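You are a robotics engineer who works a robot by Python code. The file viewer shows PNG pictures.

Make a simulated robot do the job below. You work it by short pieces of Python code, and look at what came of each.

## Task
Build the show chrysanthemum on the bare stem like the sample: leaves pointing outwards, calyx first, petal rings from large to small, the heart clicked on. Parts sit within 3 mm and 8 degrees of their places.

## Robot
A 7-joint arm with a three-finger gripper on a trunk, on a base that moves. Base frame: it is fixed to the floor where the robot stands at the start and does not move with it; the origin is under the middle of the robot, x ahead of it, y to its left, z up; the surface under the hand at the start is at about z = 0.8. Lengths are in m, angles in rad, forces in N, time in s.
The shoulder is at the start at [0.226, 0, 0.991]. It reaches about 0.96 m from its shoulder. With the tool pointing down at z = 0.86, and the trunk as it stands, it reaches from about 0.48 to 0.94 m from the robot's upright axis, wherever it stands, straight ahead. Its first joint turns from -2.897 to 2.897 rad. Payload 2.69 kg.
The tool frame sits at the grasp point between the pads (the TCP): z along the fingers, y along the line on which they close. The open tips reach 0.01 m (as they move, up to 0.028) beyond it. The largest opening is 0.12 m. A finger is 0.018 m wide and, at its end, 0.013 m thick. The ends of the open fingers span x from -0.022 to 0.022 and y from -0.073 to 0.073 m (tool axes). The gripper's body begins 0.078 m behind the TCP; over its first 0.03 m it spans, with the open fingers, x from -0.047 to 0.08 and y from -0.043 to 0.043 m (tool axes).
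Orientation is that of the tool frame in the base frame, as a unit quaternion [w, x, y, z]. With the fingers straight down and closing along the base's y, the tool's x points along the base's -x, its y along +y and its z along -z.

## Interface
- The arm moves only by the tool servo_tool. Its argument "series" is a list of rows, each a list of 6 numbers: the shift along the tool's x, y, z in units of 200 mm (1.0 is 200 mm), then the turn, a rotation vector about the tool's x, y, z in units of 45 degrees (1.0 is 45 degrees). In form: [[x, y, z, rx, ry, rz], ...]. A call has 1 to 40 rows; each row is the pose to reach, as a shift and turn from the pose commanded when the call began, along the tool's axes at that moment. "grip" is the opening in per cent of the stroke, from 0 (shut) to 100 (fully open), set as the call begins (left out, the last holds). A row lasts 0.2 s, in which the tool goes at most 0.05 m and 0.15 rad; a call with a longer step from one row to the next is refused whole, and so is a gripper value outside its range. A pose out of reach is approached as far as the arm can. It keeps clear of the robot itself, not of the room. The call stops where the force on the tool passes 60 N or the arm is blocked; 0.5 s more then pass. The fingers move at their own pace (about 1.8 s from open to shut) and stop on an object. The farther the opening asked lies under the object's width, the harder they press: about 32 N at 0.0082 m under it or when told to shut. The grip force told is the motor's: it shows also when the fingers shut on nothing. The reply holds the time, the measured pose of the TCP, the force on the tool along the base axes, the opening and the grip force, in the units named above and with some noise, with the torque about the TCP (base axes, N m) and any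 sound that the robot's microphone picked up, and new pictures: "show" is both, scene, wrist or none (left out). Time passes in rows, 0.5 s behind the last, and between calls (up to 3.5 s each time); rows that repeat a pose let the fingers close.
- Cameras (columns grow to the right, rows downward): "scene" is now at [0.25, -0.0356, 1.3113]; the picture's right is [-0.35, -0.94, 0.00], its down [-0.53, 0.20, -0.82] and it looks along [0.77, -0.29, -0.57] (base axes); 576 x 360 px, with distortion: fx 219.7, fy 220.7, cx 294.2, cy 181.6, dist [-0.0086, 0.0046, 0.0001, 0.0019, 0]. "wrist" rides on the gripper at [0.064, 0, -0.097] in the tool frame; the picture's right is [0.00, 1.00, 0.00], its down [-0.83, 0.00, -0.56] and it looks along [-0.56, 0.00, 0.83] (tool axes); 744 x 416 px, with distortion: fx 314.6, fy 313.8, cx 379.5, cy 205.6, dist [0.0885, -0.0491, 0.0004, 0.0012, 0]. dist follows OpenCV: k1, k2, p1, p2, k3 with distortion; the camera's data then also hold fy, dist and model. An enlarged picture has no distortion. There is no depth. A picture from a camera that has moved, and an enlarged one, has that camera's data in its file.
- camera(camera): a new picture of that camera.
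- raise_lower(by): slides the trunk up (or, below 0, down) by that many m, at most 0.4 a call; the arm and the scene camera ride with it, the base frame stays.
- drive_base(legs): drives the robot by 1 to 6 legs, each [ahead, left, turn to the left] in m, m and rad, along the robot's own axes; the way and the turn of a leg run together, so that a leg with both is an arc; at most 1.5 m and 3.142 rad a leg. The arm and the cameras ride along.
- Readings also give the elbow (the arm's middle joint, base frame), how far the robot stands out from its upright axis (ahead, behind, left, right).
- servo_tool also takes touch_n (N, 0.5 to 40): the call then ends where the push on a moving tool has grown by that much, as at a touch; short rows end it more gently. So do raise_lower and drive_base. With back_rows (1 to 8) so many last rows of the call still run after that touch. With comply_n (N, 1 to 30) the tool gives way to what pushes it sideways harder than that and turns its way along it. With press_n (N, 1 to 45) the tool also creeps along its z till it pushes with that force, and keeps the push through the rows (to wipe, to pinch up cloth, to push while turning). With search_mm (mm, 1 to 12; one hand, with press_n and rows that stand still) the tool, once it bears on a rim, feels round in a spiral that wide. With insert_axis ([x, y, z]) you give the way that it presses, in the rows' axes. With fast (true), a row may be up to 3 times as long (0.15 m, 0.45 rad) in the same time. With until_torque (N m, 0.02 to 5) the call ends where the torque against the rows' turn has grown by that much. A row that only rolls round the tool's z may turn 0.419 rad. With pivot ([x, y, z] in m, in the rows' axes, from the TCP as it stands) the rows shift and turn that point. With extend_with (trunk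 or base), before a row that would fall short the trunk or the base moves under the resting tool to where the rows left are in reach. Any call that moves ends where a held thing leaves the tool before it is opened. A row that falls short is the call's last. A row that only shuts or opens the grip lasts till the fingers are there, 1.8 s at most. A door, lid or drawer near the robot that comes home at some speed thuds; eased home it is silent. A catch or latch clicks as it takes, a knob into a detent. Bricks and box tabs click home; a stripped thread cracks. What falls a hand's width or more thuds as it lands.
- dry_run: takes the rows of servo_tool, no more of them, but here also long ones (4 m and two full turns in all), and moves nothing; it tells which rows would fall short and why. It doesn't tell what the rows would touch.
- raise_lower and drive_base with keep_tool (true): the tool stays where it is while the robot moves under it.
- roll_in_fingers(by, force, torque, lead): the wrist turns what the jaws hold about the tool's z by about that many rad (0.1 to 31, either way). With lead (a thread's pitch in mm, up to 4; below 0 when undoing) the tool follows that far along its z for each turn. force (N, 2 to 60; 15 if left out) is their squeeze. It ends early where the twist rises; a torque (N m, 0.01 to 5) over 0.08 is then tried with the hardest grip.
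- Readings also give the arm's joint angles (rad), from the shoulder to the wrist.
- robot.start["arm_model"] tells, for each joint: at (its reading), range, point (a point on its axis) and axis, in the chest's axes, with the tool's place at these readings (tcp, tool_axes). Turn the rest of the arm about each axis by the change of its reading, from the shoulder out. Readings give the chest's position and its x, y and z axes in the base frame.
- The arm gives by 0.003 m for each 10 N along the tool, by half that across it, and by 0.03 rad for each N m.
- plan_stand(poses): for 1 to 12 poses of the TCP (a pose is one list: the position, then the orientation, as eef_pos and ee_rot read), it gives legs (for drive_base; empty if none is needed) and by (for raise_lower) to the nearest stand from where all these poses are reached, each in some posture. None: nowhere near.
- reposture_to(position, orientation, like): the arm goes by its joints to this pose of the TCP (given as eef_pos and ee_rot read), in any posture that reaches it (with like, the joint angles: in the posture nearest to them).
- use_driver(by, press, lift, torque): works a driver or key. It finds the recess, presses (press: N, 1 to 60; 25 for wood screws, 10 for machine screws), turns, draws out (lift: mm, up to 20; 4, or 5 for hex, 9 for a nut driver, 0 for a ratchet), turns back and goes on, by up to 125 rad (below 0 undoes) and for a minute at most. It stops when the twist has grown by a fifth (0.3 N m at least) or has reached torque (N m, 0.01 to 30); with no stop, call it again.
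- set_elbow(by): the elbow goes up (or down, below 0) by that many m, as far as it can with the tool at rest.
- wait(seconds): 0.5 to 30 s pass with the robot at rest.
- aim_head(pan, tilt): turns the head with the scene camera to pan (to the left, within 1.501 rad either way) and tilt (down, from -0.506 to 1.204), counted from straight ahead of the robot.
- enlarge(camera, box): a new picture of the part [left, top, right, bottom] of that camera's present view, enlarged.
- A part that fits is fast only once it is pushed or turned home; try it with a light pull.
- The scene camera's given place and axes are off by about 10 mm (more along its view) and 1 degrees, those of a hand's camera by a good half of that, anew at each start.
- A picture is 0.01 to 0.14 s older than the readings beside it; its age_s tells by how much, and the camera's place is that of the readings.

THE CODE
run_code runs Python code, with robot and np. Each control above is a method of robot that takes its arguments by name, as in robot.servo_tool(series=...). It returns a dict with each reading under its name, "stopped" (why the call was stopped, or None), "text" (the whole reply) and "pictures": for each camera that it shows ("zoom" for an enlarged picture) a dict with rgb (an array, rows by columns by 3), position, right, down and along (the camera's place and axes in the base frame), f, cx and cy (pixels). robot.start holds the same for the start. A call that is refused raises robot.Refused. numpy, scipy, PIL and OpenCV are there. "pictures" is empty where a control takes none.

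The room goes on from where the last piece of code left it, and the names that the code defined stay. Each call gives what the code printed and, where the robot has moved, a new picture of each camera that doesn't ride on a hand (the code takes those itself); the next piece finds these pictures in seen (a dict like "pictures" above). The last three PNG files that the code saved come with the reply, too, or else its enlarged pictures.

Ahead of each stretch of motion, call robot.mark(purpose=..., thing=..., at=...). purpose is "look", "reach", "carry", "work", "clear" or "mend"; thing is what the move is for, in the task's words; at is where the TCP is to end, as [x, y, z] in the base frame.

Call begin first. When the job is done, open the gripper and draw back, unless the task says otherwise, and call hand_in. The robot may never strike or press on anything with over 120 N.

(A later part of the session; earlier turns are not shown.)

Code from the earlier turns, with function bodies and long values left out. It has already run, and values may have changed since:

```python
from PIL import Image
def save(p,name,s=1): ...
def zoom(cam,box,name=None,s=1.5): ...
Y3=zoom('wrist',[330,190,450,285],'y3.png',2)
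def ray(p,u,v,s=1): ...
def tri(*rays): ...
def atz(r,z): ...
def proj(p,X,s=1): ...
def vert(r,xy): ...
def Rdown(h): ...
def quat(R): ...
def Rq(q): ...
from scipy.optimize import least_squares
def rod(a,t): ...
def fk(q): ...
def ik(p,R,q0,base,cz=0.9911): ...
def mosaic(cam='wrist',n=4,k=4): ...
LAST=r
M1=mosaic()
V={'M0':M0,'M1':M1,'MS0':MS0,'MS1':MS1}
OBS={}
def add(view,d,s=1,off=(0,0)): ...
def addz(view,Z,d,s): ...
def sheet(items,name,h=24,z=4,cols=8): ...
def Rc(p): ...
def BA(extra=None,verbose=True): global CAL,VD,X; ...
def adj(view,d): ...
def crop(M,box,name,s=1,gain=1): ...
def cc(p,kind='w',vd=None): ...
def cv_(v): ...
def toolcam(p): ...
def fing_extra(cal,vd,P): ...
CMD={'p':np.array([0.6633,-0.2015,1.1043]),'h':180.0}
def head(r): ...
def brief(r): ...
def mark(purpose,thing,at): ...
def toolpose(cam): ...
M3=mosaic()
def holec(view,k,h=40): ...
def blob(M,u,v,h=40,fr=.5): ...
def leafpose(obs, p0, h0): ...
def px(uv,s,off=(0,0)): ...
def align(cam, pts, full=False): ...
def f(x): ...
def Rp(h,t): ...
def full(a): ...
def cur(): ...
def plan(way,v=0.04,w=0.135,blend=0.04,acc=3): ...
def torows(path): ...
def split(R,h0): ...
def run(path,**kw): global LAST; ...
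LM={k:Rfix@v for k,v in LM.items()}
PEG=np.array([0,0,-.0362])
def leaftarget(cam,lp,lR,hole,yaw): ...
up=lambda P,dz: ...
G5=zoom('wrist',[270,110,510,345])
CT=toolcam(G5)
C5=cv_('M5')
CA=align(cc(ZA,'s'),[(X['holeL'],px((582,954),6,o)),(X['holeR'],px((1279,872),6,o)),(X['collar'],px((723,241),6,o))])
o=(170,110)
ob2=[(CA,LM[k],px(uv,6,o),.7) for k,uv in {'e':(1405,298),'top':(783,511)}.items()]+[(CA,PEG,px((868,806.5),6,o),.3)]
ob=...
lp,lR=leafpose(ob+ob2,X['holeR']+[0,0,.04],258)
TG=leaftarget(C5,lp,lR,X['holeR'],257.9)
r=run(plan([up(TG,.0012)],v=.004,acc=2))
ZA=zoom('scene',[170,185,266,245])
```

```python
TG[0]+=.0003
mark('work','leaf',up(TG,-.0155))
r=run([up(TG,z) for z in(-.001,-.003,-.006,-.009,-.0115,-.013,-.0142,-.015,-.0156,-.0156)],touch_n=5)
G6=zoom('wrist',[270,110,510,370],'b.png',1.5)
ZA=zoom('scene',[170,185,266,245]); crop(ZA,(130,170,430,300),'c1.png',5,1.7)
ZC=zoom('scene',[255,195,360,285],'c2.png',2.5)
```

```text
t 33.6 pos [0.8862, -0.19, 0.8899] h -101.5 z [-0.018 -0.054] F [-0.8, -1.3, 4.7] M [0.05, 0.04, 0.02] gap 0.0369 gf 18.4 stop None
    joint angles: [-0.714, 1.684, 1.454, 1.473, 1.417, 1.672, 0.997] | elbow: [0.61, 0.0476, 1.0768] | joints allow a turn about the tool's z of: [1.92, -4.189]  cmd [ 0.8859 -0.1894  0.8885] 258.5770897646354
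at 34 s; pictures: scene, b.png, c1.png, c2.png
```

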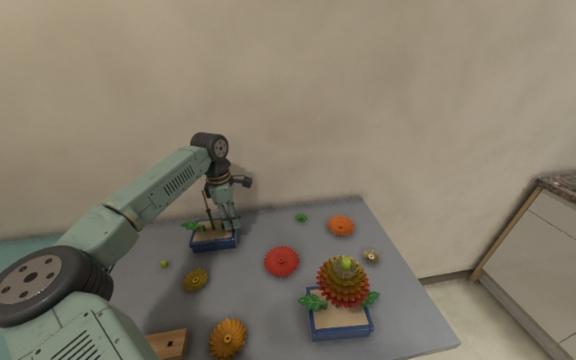

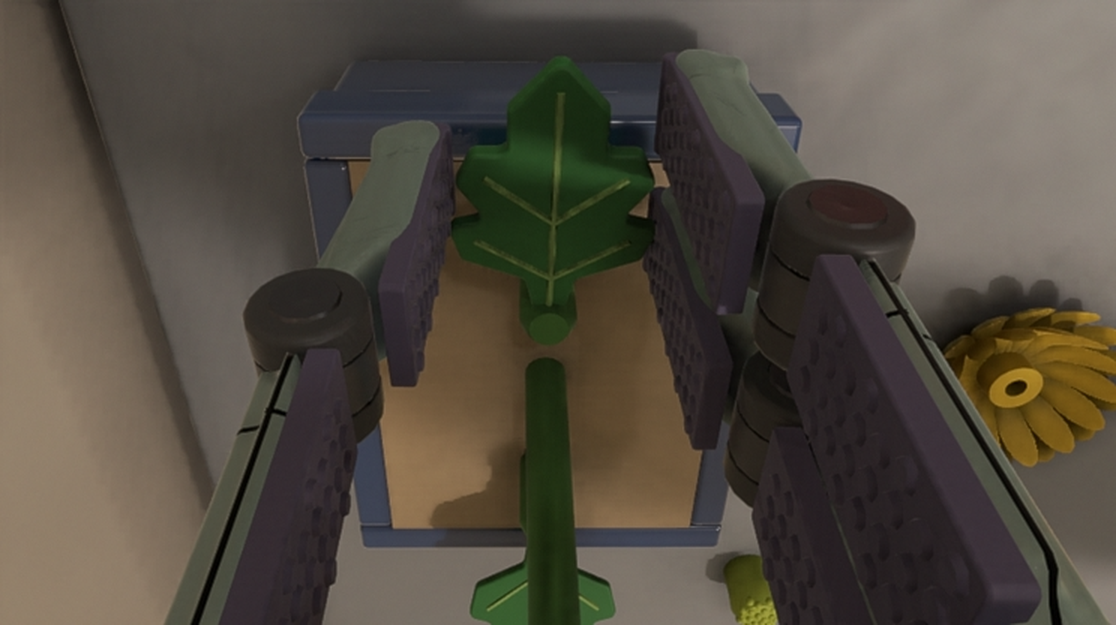

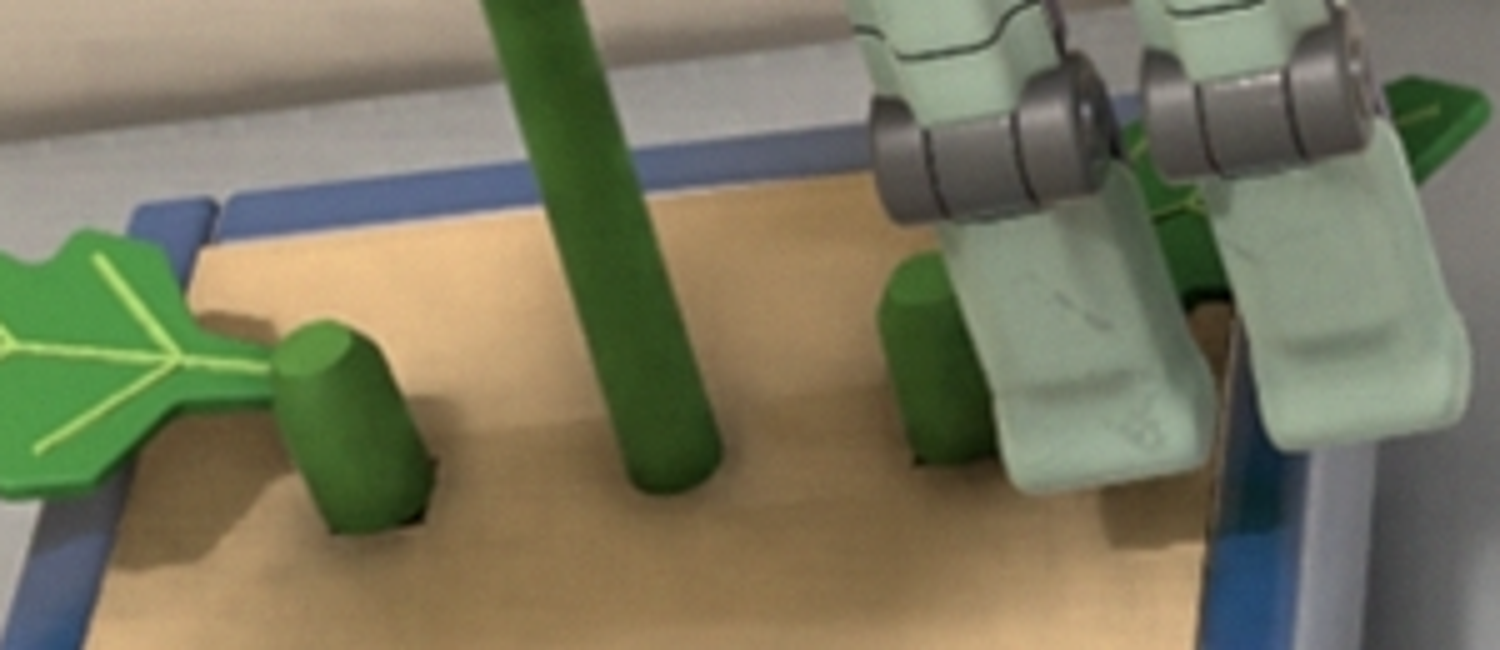

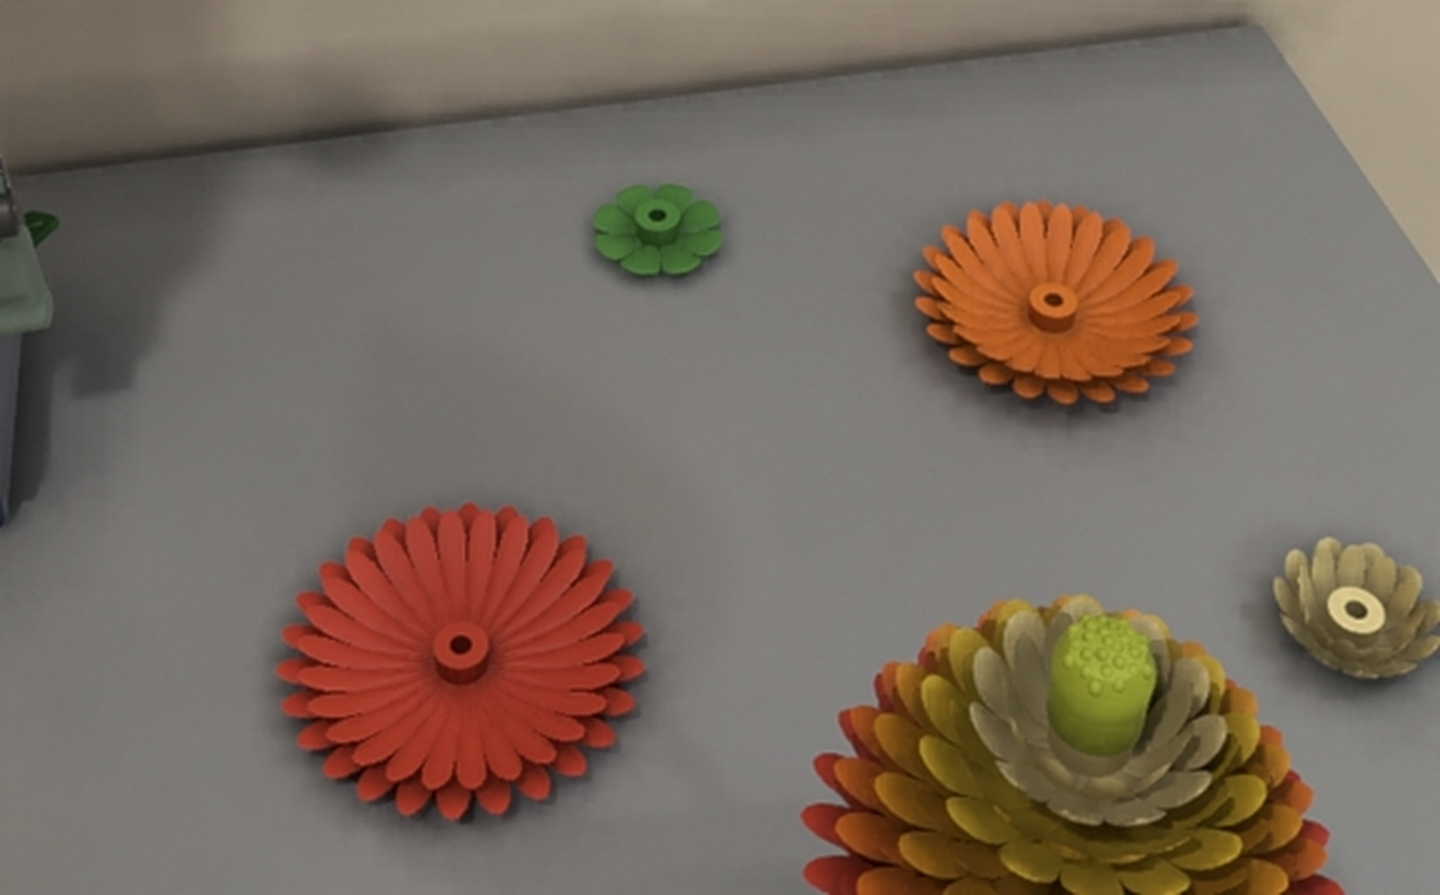

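```python
def rimfit(cam,pts,s,c,off=(0,0),name=''):
    rs=[ray(cam,*px(p,s,off)) for p in pts]
    def f(x): return [np.linalg.norm(atz(r_,x[0])[:2]-c[:2])-x[1] for r_ in rs]
    q=least_squares(f,[.81,.03],x_scale=.001); print(name,'rim z rel hub top %.1f, dia %.1f rms %.2f'%((q.x[0]-c[2])*1e3,q.x[1]*2e3,np.std(q.fun)*1e3)); return q.x
def sub(cam,Z): q=dict(cam); q.update(f=Z['f'],cx=Z['cx'],cy=Z['cy'],rgb=Z['rgb']); return q
CC=align(cc(ZC,'s'),[(X['calyx'],px((657,215),2.5)),(X['red'],px((461,645),2.5)),(X['orange'],px((1054,299.5),2.5))])
rimfit(CC,[(592,214),(596,250),(637,275),(687,274),(723,243),(718,206),(678,183),(632,185)],2.5,X['calyx'],name='calyx')
rimfit(CC,[(277,671),(281,711),(297,747),(324,778),(360,801),(404,815),(451,821),(499,815),(545,800),(584,775),(613,744),(636,707),(645,669),(642,631),(471,502),(281,634)],2.5,X['red'],name='red')
rimfit(CC,[(914,305),(926,335),(949,362),(984,383),(1023,398),(1068,404),(1111,402),(1148,391),(1174,373),(1193,347),(1198,320),(1194,291),(915,276)],2.5,X['orange'],name='orange')
rimfit(cv_('M2'),[(1041,289),(1085,266),(1132,256),(1173,258),(1206,274),(1225,300),(1227,335),(1010,322)],.5,X['amber'],name='amber')
rimfit(sub(cv_('M0'),Y3),[(318,268),(340,203),(397,146),(497,107),(600,112),(685,165),(732,230),(742,300),(713,367),(648,420),(557,447),(468,438),(390,402),(335,343)],2,X['yellow'],name='yellow')
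rimfit(CC,[(634,215),(680,215),(657,199),(657,232)],2.5,X['calyx'],name='calyx hub')
print({k:X[k] for k in['calyx','red','orange','amber','yellow','cream','heart','b1bot','pin']})
c=cv_('M3'); uv,ax=blob(M3,*OBS[('M3','yellow')],30); print('hole',ax, np.linalg.norm(atz(ray(c,uv[0]-20,uv[1]-3.5),X['yellow'][2])-atz(ray(c,uv[0]+20,uv[1]+3.5),X['yellow'][2])))
print('pin dia',51.5/M3['f']*((X['collar']-c['position'])@c['along']))
print('pin tip',vert(ray(cv_('M1'),*OBS[('M1','pin')]),X['collar'][:2]),vert(ray(cv_('MS1'),*OBS[('MS1','pin')]),X['collar'][:2]))
crop(M3,(1560,1440,1780,1600),'c1.png',6,1.4); crop(M1,(160,100,420,340),'c2.png',4,1.3)
```

```text
align [ 0.0002  0.     -0.0001  0.0002 -0.0001  0.    ] [ 0.1 -0.  -0.   0.  -0.1  0. ]
calyx rim z rel hub top -6.5, dia 49.8 rms 0.26
red rim z rel hub top -2.7, dia 108.2 rms 0.29
orange rim z rel hub top 0.8, dia 96.6 rms 0.44
amber rim z rel hub top 3.7, dia 81.8 rms 0.32
yellow rim z rel hub top 3.7, dia 65.8 rms 0.32
calyx hub rim z rel hub top -0.2, dia 16.8 rms 0.15
{'calyx': array([ 0.8828, -0.4207,  0.8101]), 'red': array([ 0.7369, -0.2989,  0.8096]), 'orange': array([ 0.7946, -0.5316,  0.8096]), 'amber': array([ 0.5898, -0.1273,  0.8096]), 'yellow': array([ 0.7616, -0.0622,  0.8096]), 'cream': array([ 0.6523, -0.5493,  0.8096]), 'heart': array([0.846 , 0.0232, 0.8191]), 'b1bot': array([0.6101, 0.0722, 0.7995]), 'pin': array([ 0.9013, -0.1268,  0.9969])}
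hole [29.5347 42.8931] 0.0067584702978819786
pin dia 0.0061443574203419015
pin tip [ 0.8987 -0.1275  0.9986] [ 0.8986 -0.1271  0.9988]
at 34 s; pictures: c1.png, c2.png
```

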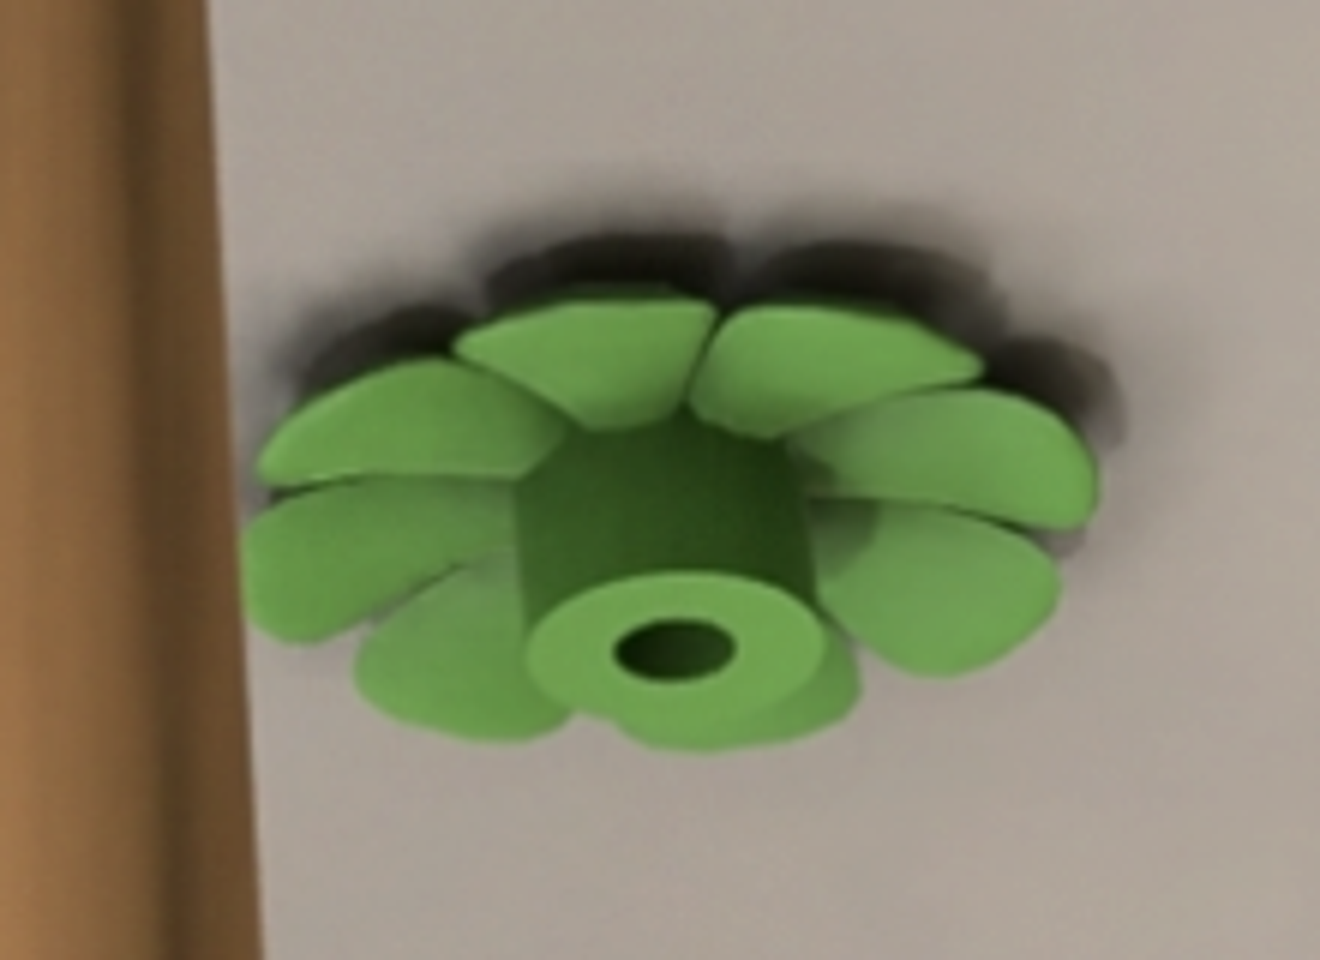

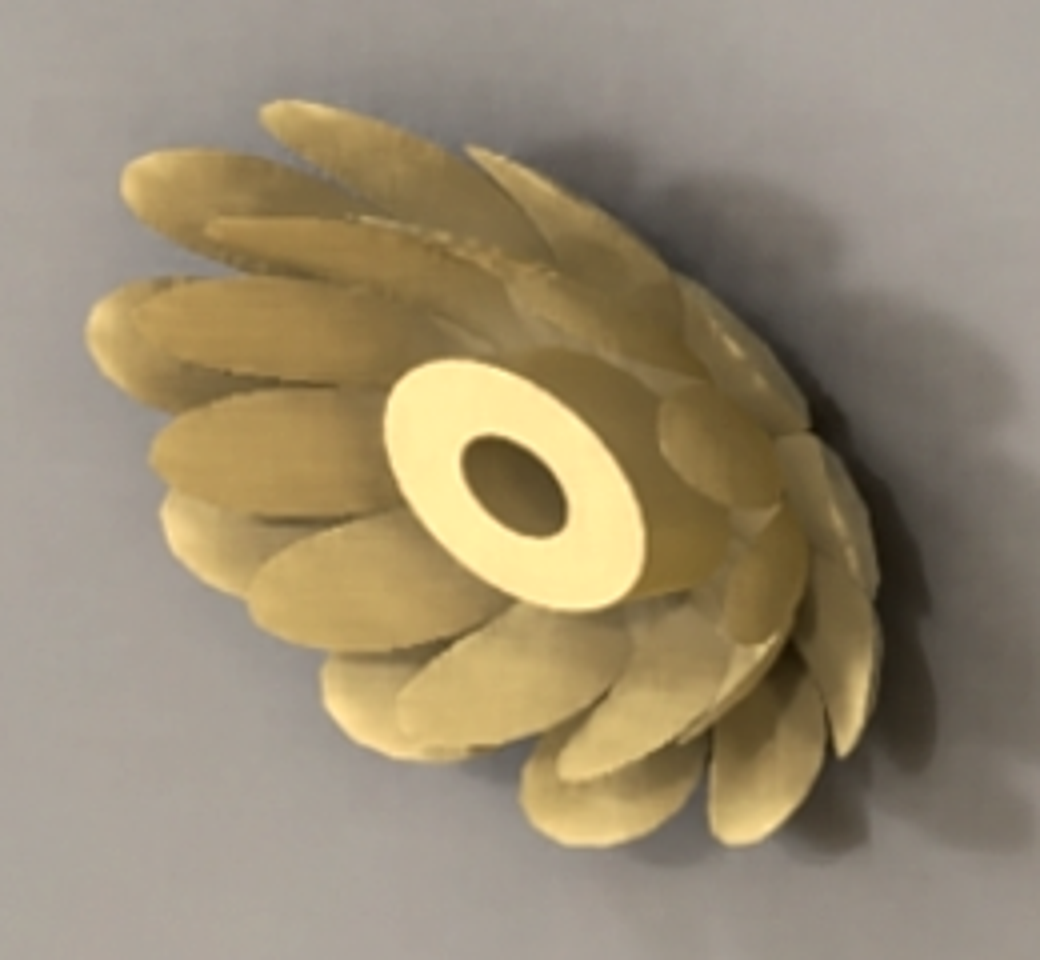

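```python
c0=cur(); mark('clear','leaf',up(c0,.04))
r=run([up(c0,.0015)],grip=40)
r=run(plan([up(c0,.022)+[0,-.001,0,0,0,0],(0.875,-0.215,0.94,250)],v=[.012,.02,.03],blend=.02,acc=2))
HR=210.
gc=np.r_[X['calyx'][:2],0.8332,HR]; mark('reach','calyx',gc)
r=run(plan([(0.878,-0.39,0.91,HR+4),up(gc,.035),up(gc,.009)],v=[.04,.04,.02,.01]),grip=24)
GW=zoom('wrist',[300,120,470,230],'b.png',2)
ZA=zoom('scene',[170,185,266,245]); crop(ZA,(40,130,540,330),'c1.png',3,1.5)
ZC=zoom('scene',[255,180,351,240],'c2.png',2)
```

```text
t 34.4 pos [0.8874, -0.1895, 0.8917] h -101.5 z [-0.018 -0.054] F [0.4, 0.0, 0.1] M [0.02, 0.01, 0.0] gap 0.0482 gf 0.1 stop None
    joint angles: [-0.712, 1.684, 1.454, 1.468, 1.417, 1.672, 1.0] | elbow: [0.61, 0.0476, 1.0768] | joints allow a turn about the tool's z of: [1.92, -4.189]  cmd [ 0.8859 -0.1894  0.89  ] 258.5770897646354
t 35.7 pos [0.8741, -0.2134, 0.9403] h -110.2 z [ 0.001 -0.002] F [0.5, -0.7, -0.6] M [-0.03, 0.06, 0.0] gap 0.0482 gf 0.0 stop None
    joint angles: [-0.665, 1.766, 1.41, 1.487, 1.386, 1.742, 1.07] | elbow: [0.6157, 0.0271, 1.108] | joints allow a turn about the tool's z of: [1.92, -4.189]  cmd [ 0.875 -0.215  0.94 ] 250.0000000000057
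t 38.3 pos [0.884, -0.4217, 0.8423] h -149.7 z [-0.003  0.003] F [-0.2, -0.1, 0.8] M [0.02, 0.04, -0.03] gap 0.0287 gf 0.1 stop None
    joint angles: [-0.19, 1.644, 1.546, 1.244, 1.51, 1.621, 1.559] | elbow: [0.6766, -0.1298, 1.0601] | joints allow a turn about the tool's z of: [1.396, -4.538]  cmd [ 0.8828 -0.4207  0.8422] 209.99999999999764
at 38 s; pictures: scene, b.png, c1.png, c2.png
```

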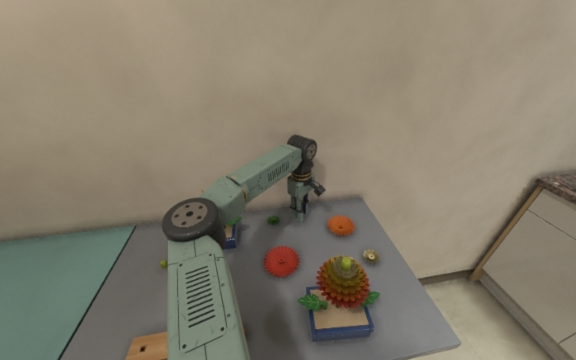

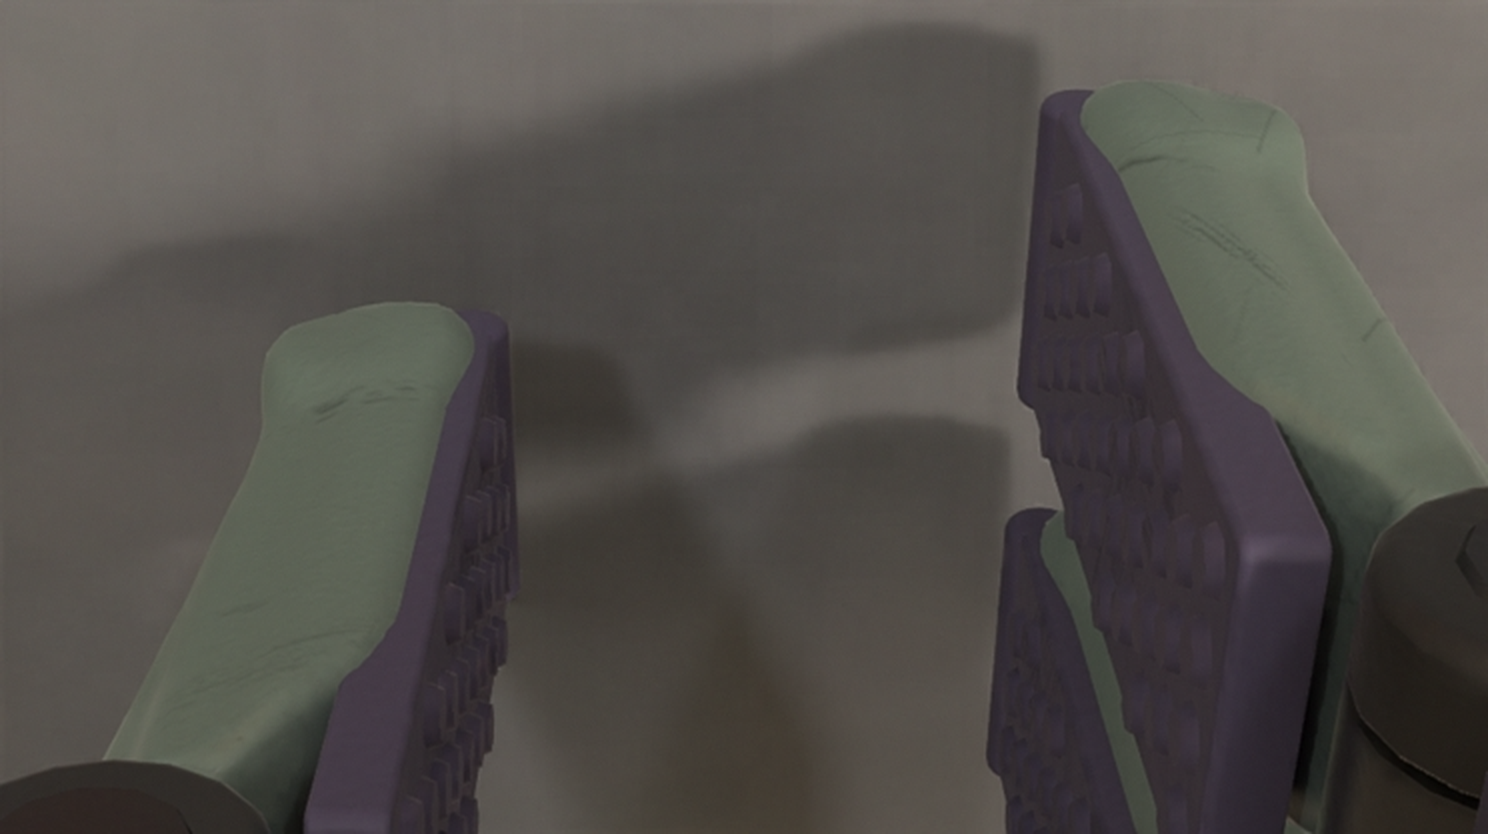

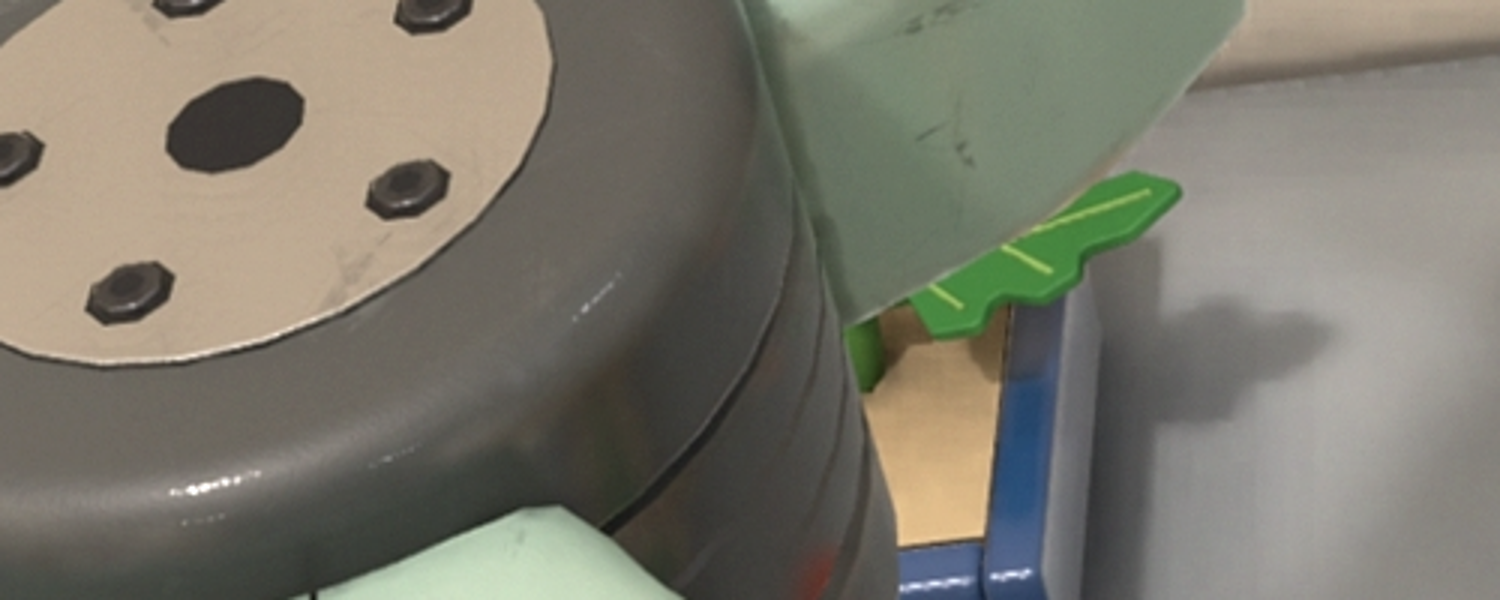

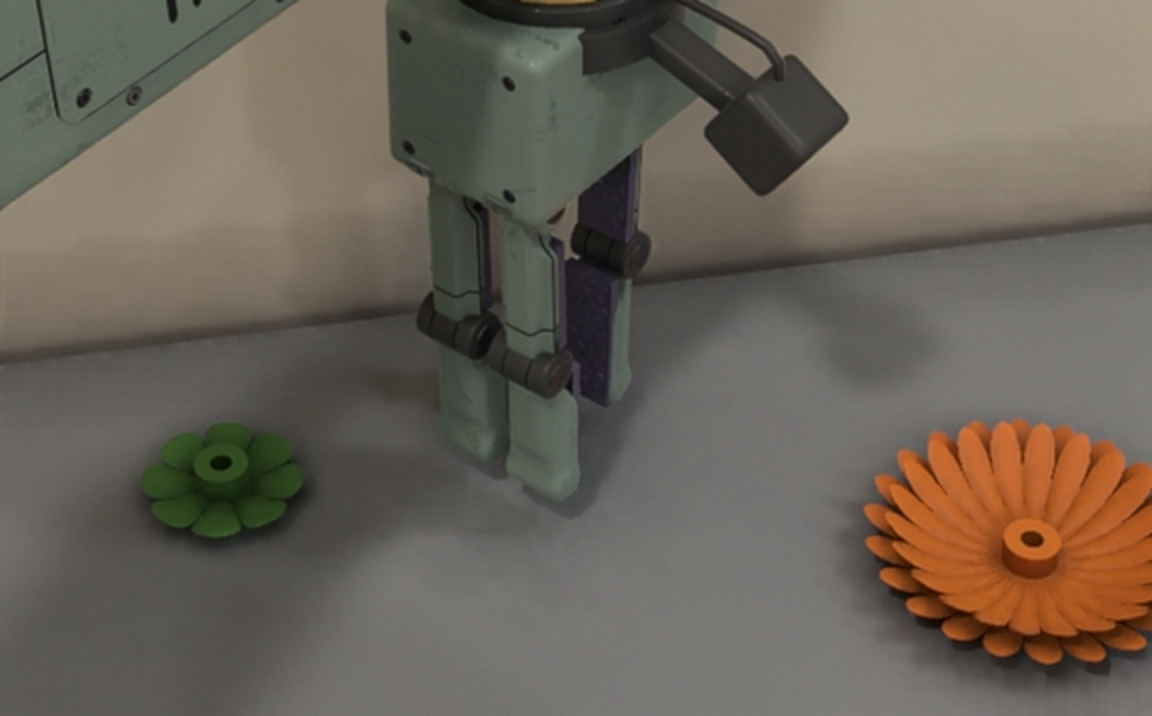

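```python
MS2=mosaic('scene',6,6); CS=cc(MS2,'s'); pts=[]
for k in('red','orange','cream'):
    uv=proj(CS,X[k]); b=blob(MS2,*OBS[('MS1',k)],13)[0]; print(k,uv,b,OBS[('MS1',k)]); pts.append((X[k],b))
CS=align(CS,pts); ca=atz(ray(sub(CS,ZC),221,463,2),.8098); print(ca)
Image.fromarray(MS2['rgb'][800:2160,500:2700]).resize((1650,1020),Image.LANCZOS).save('ms1.png')
p=robot.camera(camera='wrist')['pictures']['wrist']; save(p,'a.png',2); print(proj(cc(p),ca,2))
```

```text
red [1690.4071 1559.6126] [1690.5765 1560.011 ] [1691.7    1559.5667]
orange [2047.2921 1351.686 ] [2047.9221 1352.1095] [2048.3333 1351.7667]
cream [2229.4114 1538.4313] [2230.065  1538.8485] [2230.6333 1538.4333]
align [ 0.0002 -0.0001 -0.0003  0.     -0.0003  0.0004] [ 0.1 -0.  -0.1 -0.1 -0.   0.1]
[ 0.9089 -0.3246  0.8098]
[1020.849   568.6485]
at 38 s; pictures: ms1.png, a.png
```

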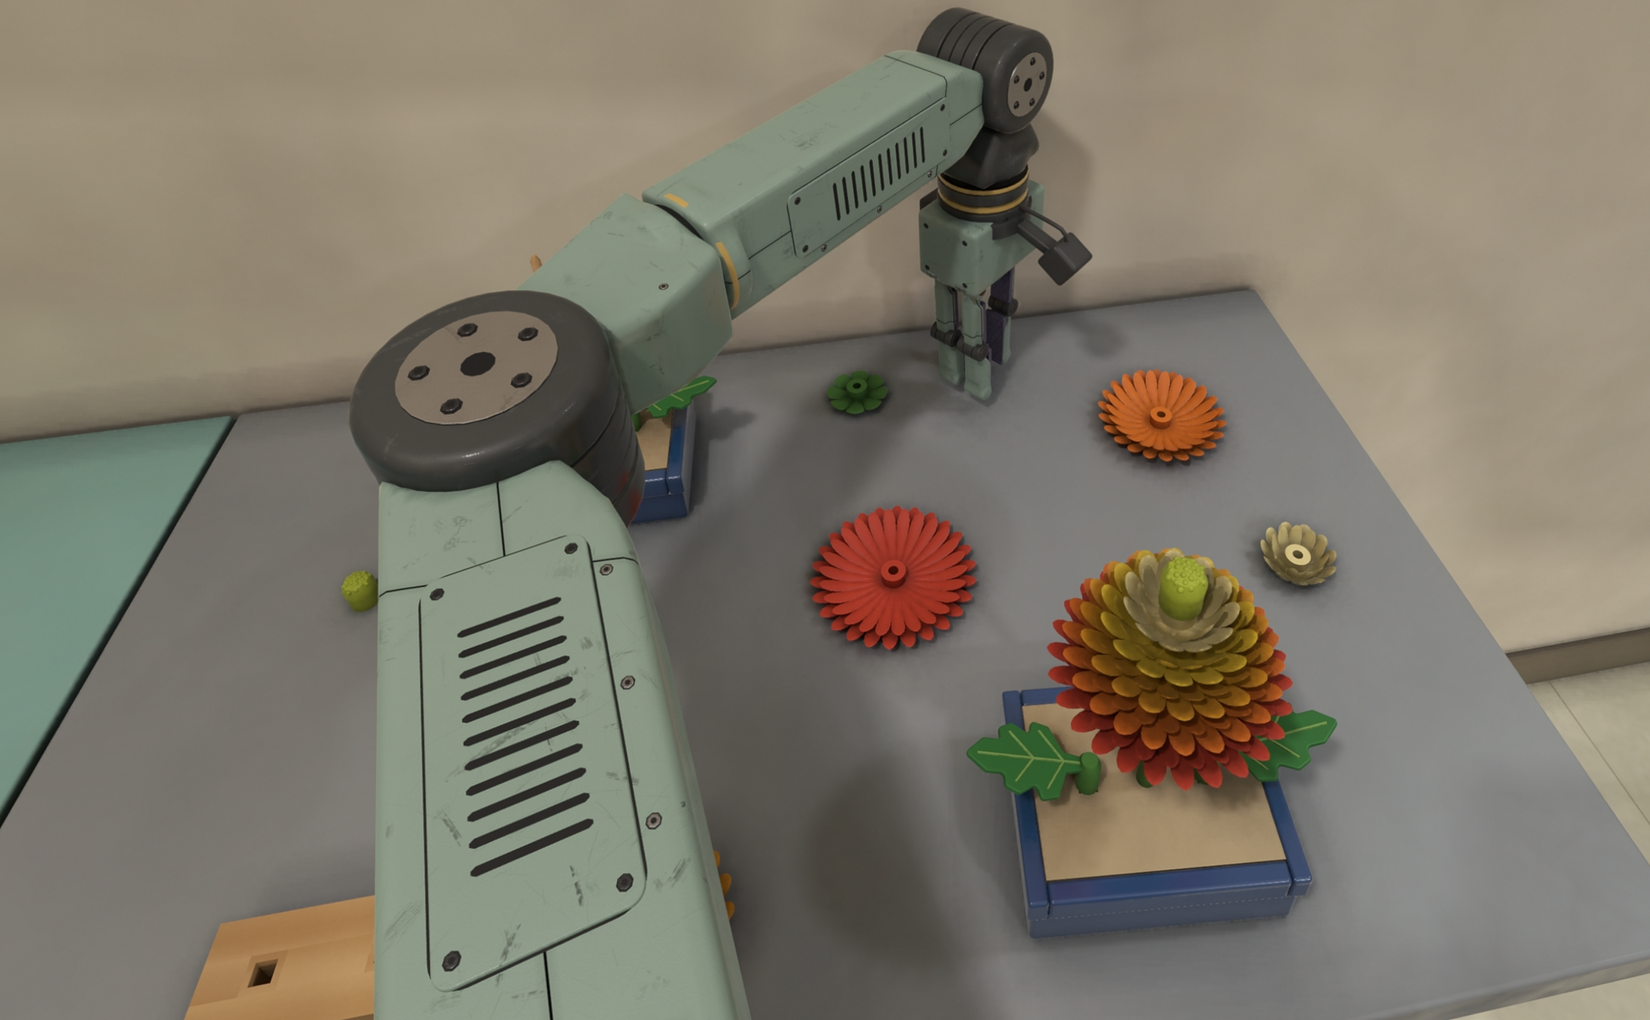

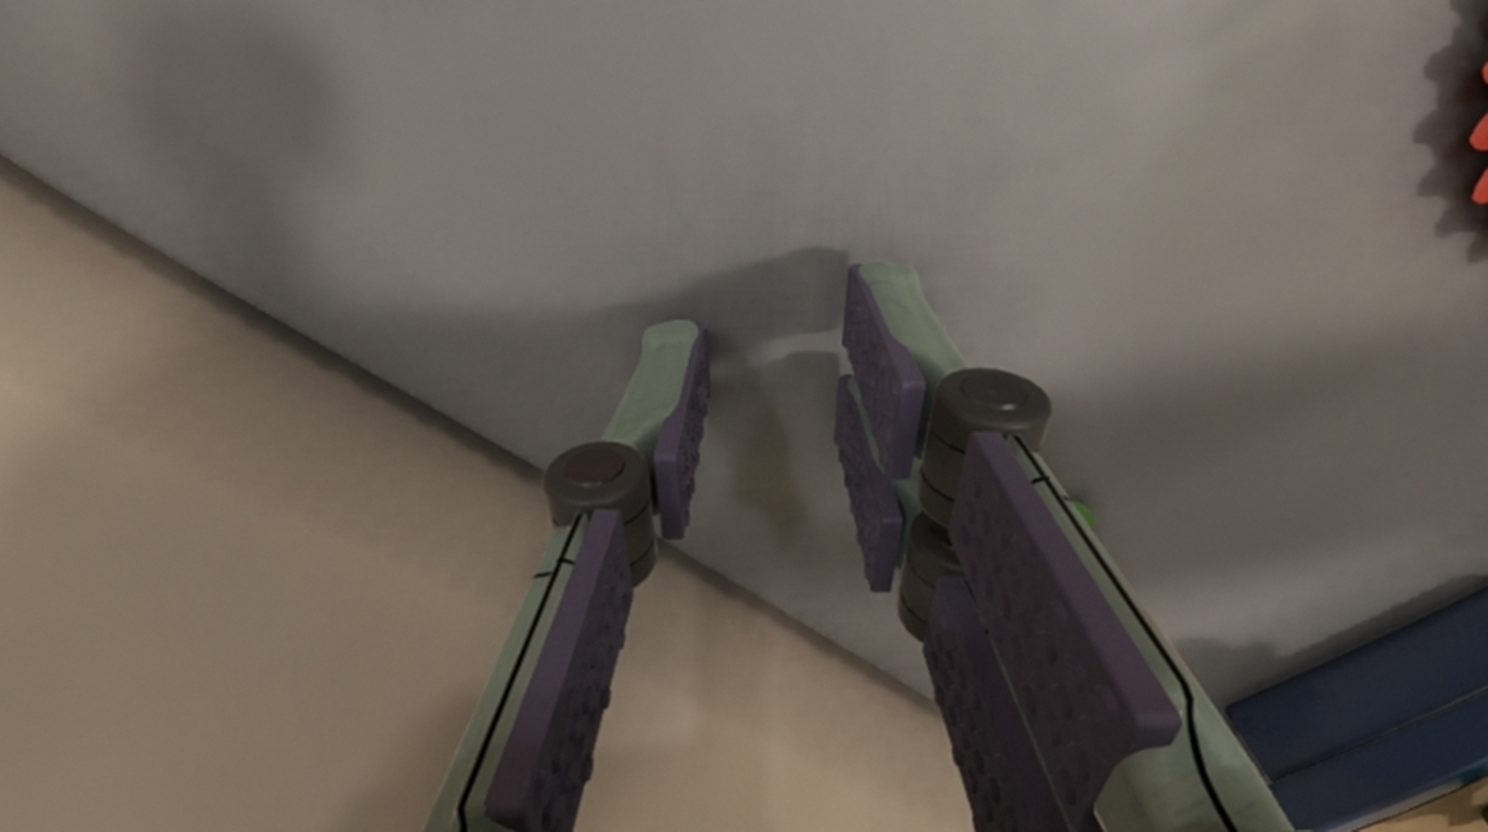

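```python
n=np.array([np.cos(np.radians(-10.9)),np.sin(np.radians(-10.9)),0])
print('calyx',ca@n,'old',X['calyx']@n,'table edge',X['tabFR']@n,X['tabFL']@n,'skirting',[atz(ray(CS,*px(p,.75,(500,800))),0)@n for p in[(1530,683),(1648,666)]])
crop(MS2,(1650,790,2000,1150),'c1.png',3)
# wrist housing: outer disc centre and rim along joint 6's axis
q=np.array(LAST['joint angles']); _,_,pts=fk(q); W=pts[5]+LAST['chest position']; fa=W-np.array(LAST['elbow']); fa[2]=0; fa/=np.linalg.norm(fa); ax6=np.cross(fa,[0,0,1])
o_,d_=ray(CS,*px((1028,84),.75,(500,800))); P_,_=tri((o_,d_),(W,ax6)); hw=(P_-W)@ax6
o_,d_=ray(CS,*px((1052,70),.75,(500,800))); Q_=o_+d_*((P_-o_)@ax6)/(d_@ax6); print(W,fa,hw,np.linalg.norm(Q_-P_))
```

```text
calyx 0.9538873573963512 old 0.9464546944718504 table edge 1.0222562175298286 1.0221194900511916 skirting [np.float64(1.0211261752884184), np.float64(1.0141145954360202)]
[ 0.8829 -0.4246  1.0784] [ 0.5734 -0.8193  0.    ] 0.0298953647912805 0.030467343007630838
at 38 s; pictures: c1.png
```

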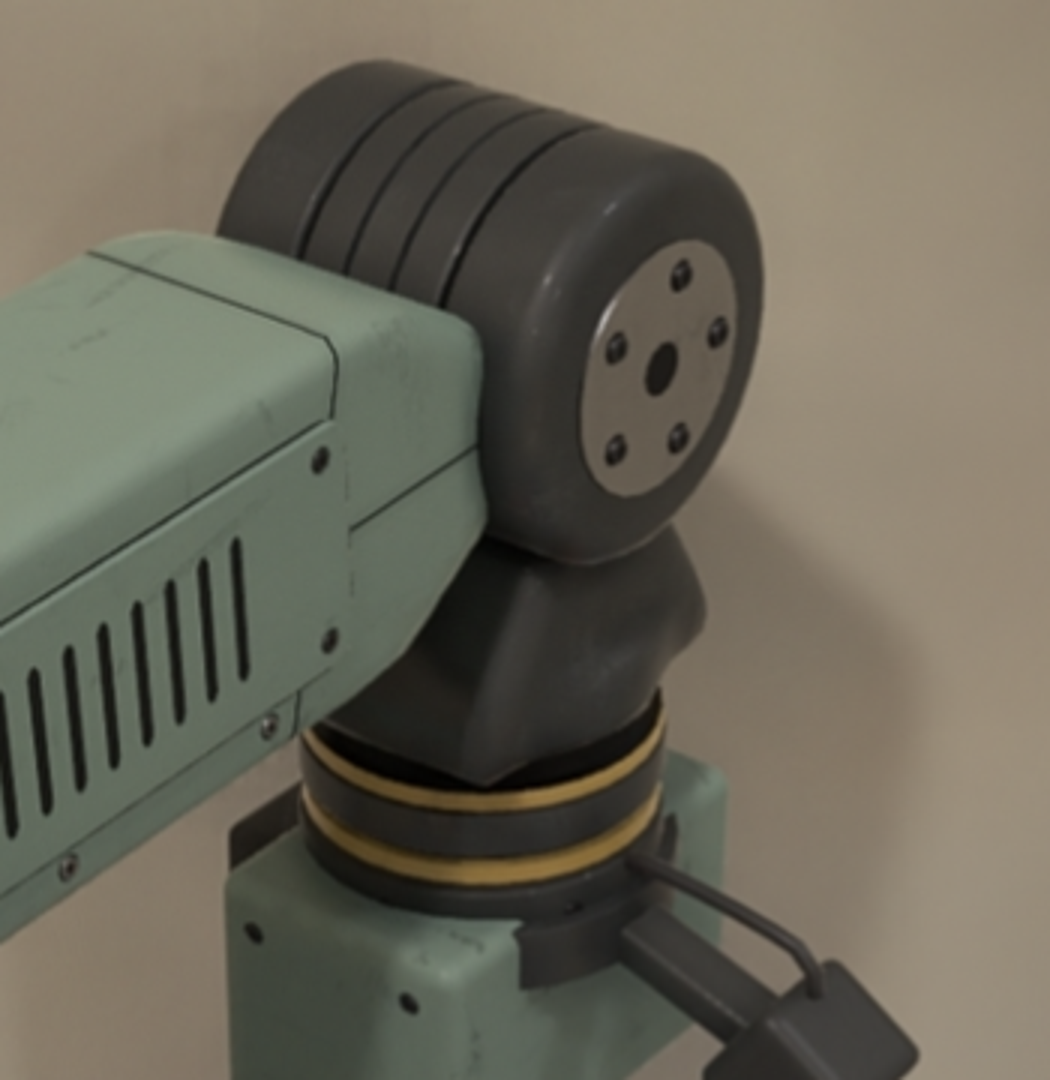

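```python
for v in list(V):
    OBS.pop((v,'calyx'),None) if False else None
gc=np.r_[ca[:2],0.8332,HR]; mark('reach','calyx',gc); c0=cur()
r=run(plan([up(.7*c0+.3*np.array(full(gc)),.016),up(.15*c0+.85*np.array(full(gc)),.02),up(gc,.009)],v=.022,acc=2))
GW=zoom('wrist',[300,120,470,230],'b.png',2)
ZC=zoom('scene',[235,180,331,240],'c2.png',2)
```

```text
t 40.0 pos [0.9092, -0.3241, 0.8418] h -149.7 z [-0.003  0.003] F [-0.7, 0.2, -0.4] M [0.04, 0.01, -0.03] gap 0.0287 gf 0.0 stop None
    joint angles: [-0.38, 1.632, 1.527, 1.3, 1.525, 1.632, 1.693] | elbow: [0.6652, -0.0619, 1.0555] | joints allow a turn about the tool's z of: [1.222, -4.712]  cmd [ 0.9089 -0.3246  0.8422] 209.99999999999798
at 40 s; pictures: scene, b.png, c2.png
```

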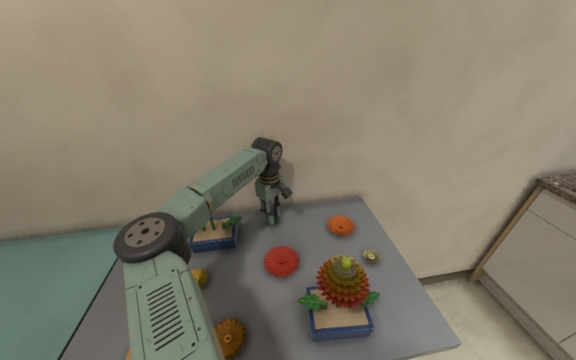

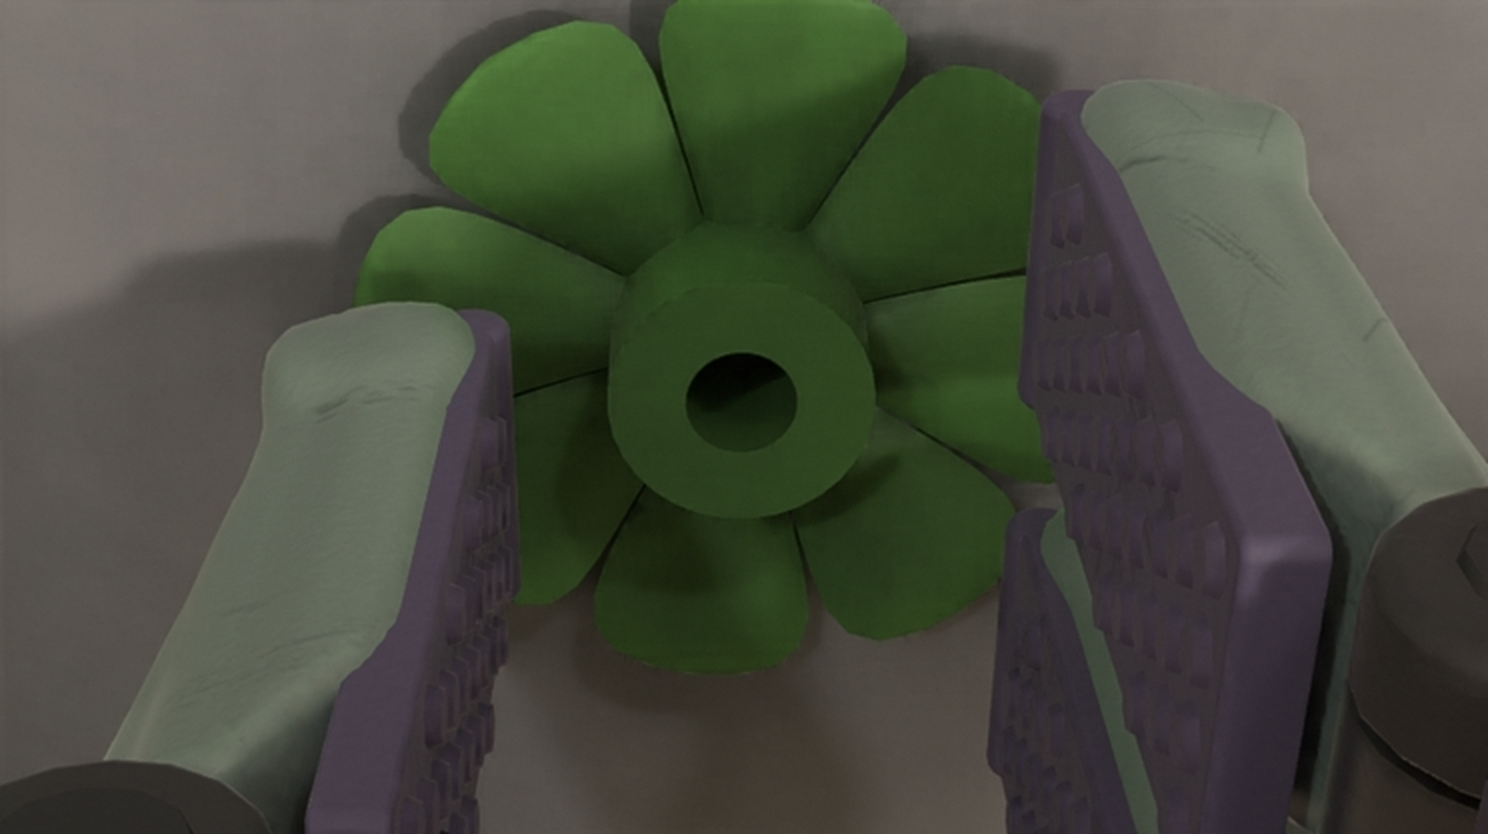

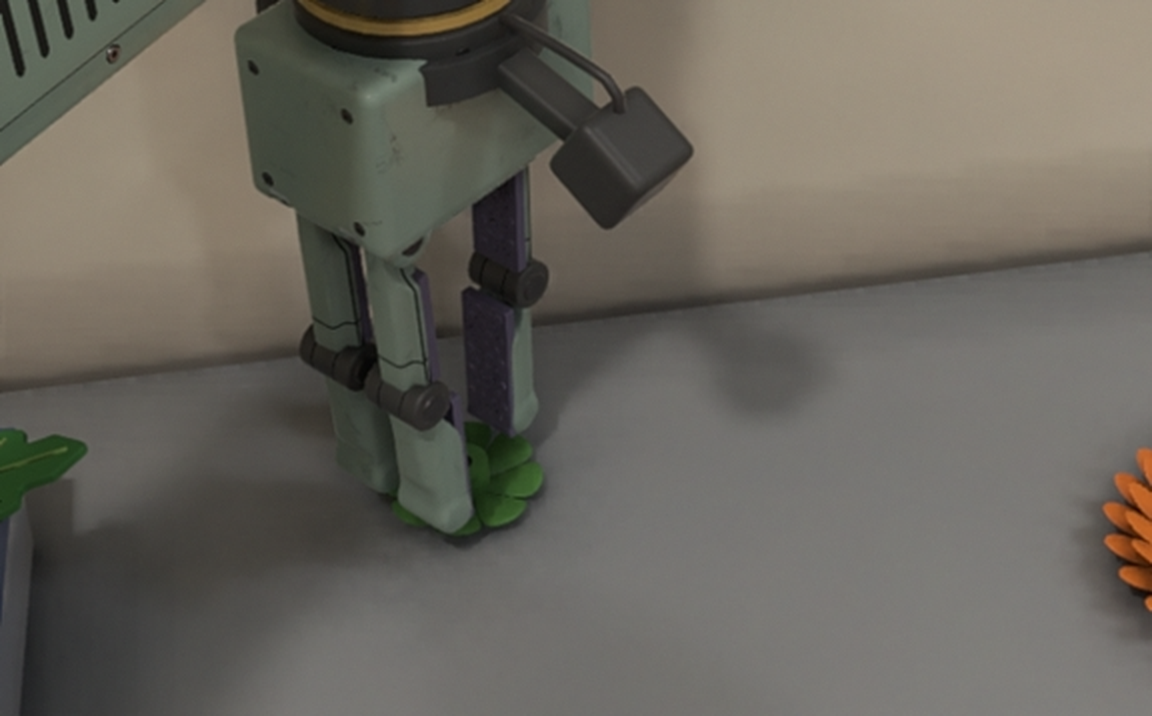

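```python
from scipy.ndimage import map_coordinates, gaussian_filter
def circ_edges(cam,c,r,n=48,span=.0012):
    img=gaussian_filter(cam['rgb'].astype(np.float32),(.8,.8,0)); out=[]
    rr=np.linspace(r-span,r+span,81)
    for a in np.linspace(0,2*np.pi,n,endpoint=False):
        d=np.array([np.cos(a),np.sin(a),0]); a0=proj(cam,c+rr[0]*d); a1=proj(cam,c+rr[-1]*d); uv=np.linspace(a0,a1,81)
        pr=np.stack([map_coordinates(img[...,k],[uv[:,1],uv[:,0]],order=1,mode='nearest') for k in range(3)],1)
        g=np.linalg.norm(gaussian_filter(pr,(3,0),order=(1,0),mode='nearest'),axis=1); i=np.argmax(g[4:-4])+4; out.append(uv[i])
    return np.array(out)
def circfit(cam,c,r,span=.0012):
    c=np.array(c,float)
    for it in range(2):
        P=np.array([atz(ray(cam,*p),c[2])[:2] for p in circ_edges(cam,c,r,span=span)])
        s=least_squares(lambda x:(np.linalg.norm(P-x[:2],axis=1)-x[2])*1e4,np.r_[c[:2],r],loss='cauchy',f_scale=.5,x_scale=1e-3); c[:2]=s.x[:2]; r=s.x[2]
    return c,r,np.median(np.abs(s.fun))*.1
for v,k in(('M3','yellow'),('M2','amber'),('M5','yellow'),('M0','amber'),('M0','yellow'),('M1','red')):
    print(v,k,circfit(cv_(v),X[k],.0035),circfit(cv_(v),X[k],.0084)[1:])
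CT=toolcam(GW); z=CMD['p'][2]-.8098; c=atz(ray(CT,742,401,2),z); print(circfit(CT,c,.0035),circfit(CT,c,.0084))
for (u,v),y in [((509,320),-.01435),((521,590),-.01435),((1042,98),.01435),((1019,395),.01435),((1006,515),.01435),((987,765),.01435)]:
    o_,d_=ray(CT,u,v,2); print(o_+d_*(.0275-o_[2])/d_[2])
```

```text
M3 yellow (array([ 0.7616, -0.0623,  0.8096]), np.float64(0.0032914324422829953), np.float64(0.0026793033742244024)) (np.float64(0.008005128725572363), np.float64(0.0204969415224434))
M2 amber (array([ 0.5899, -0.1273,  0.8096]), np.float64(0.0032988764560921416), np.float64(0.006192463329268749)) (np.float64(0.008013229906728205), np.float64(0.023521289273234144))
M5 yellow (array([ 0.7617, -0.0622,  0.8096]), np.float64(0.0032987156027166806), np.float64(0.00813903618654215)) (np.float64(0.008011849685943383), np.float64(0.021463692038032126))
M0 amber (array([ 0.5899, -0.1274,  0.8096]), np.float64(0.003284506765152145), np.float64(0.010897862935545668)) (np.float64(0.008011547456164564), np.float64(0.025591691977593437))
M0 yellow (array([ 0.7616, -0.0623,  0.8096]), np.float64(0.003252908610091458), np.float64(0.024587127388168768)) (np.float64(0.008040961676109352), np.float64(0.03750750759406486))
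M1 red (array([ 0.7369, -0.2991,  0.8096]), np.float64(0.0032584831131603482), np.float64(0.02651257193561651)) (np.float64(0.008023379857440043), np.float64(0.031021553156120735))
(array([ 0.0012, -0.0012,  0.0324]), np.float64(0.0033304187593233836), np.float64(0.0015477596997048003)) (array([ 0.0012, -0.0012,  0.0324]), np.float64(0.008014627219315212), np.float64(0.0231026877709423))
[ 0.009  -0.0144  0.0275]
[-0.009  -0.0145  0.0275]
[0.022  0.0146 0.0275]
[0.0042 0.0147 0.0275]
[-0.0038  0.0145  0.0275]
[-0.0222  0.0146  0.0275]
at 40 s; pictures: none, as the robot has not moved
```

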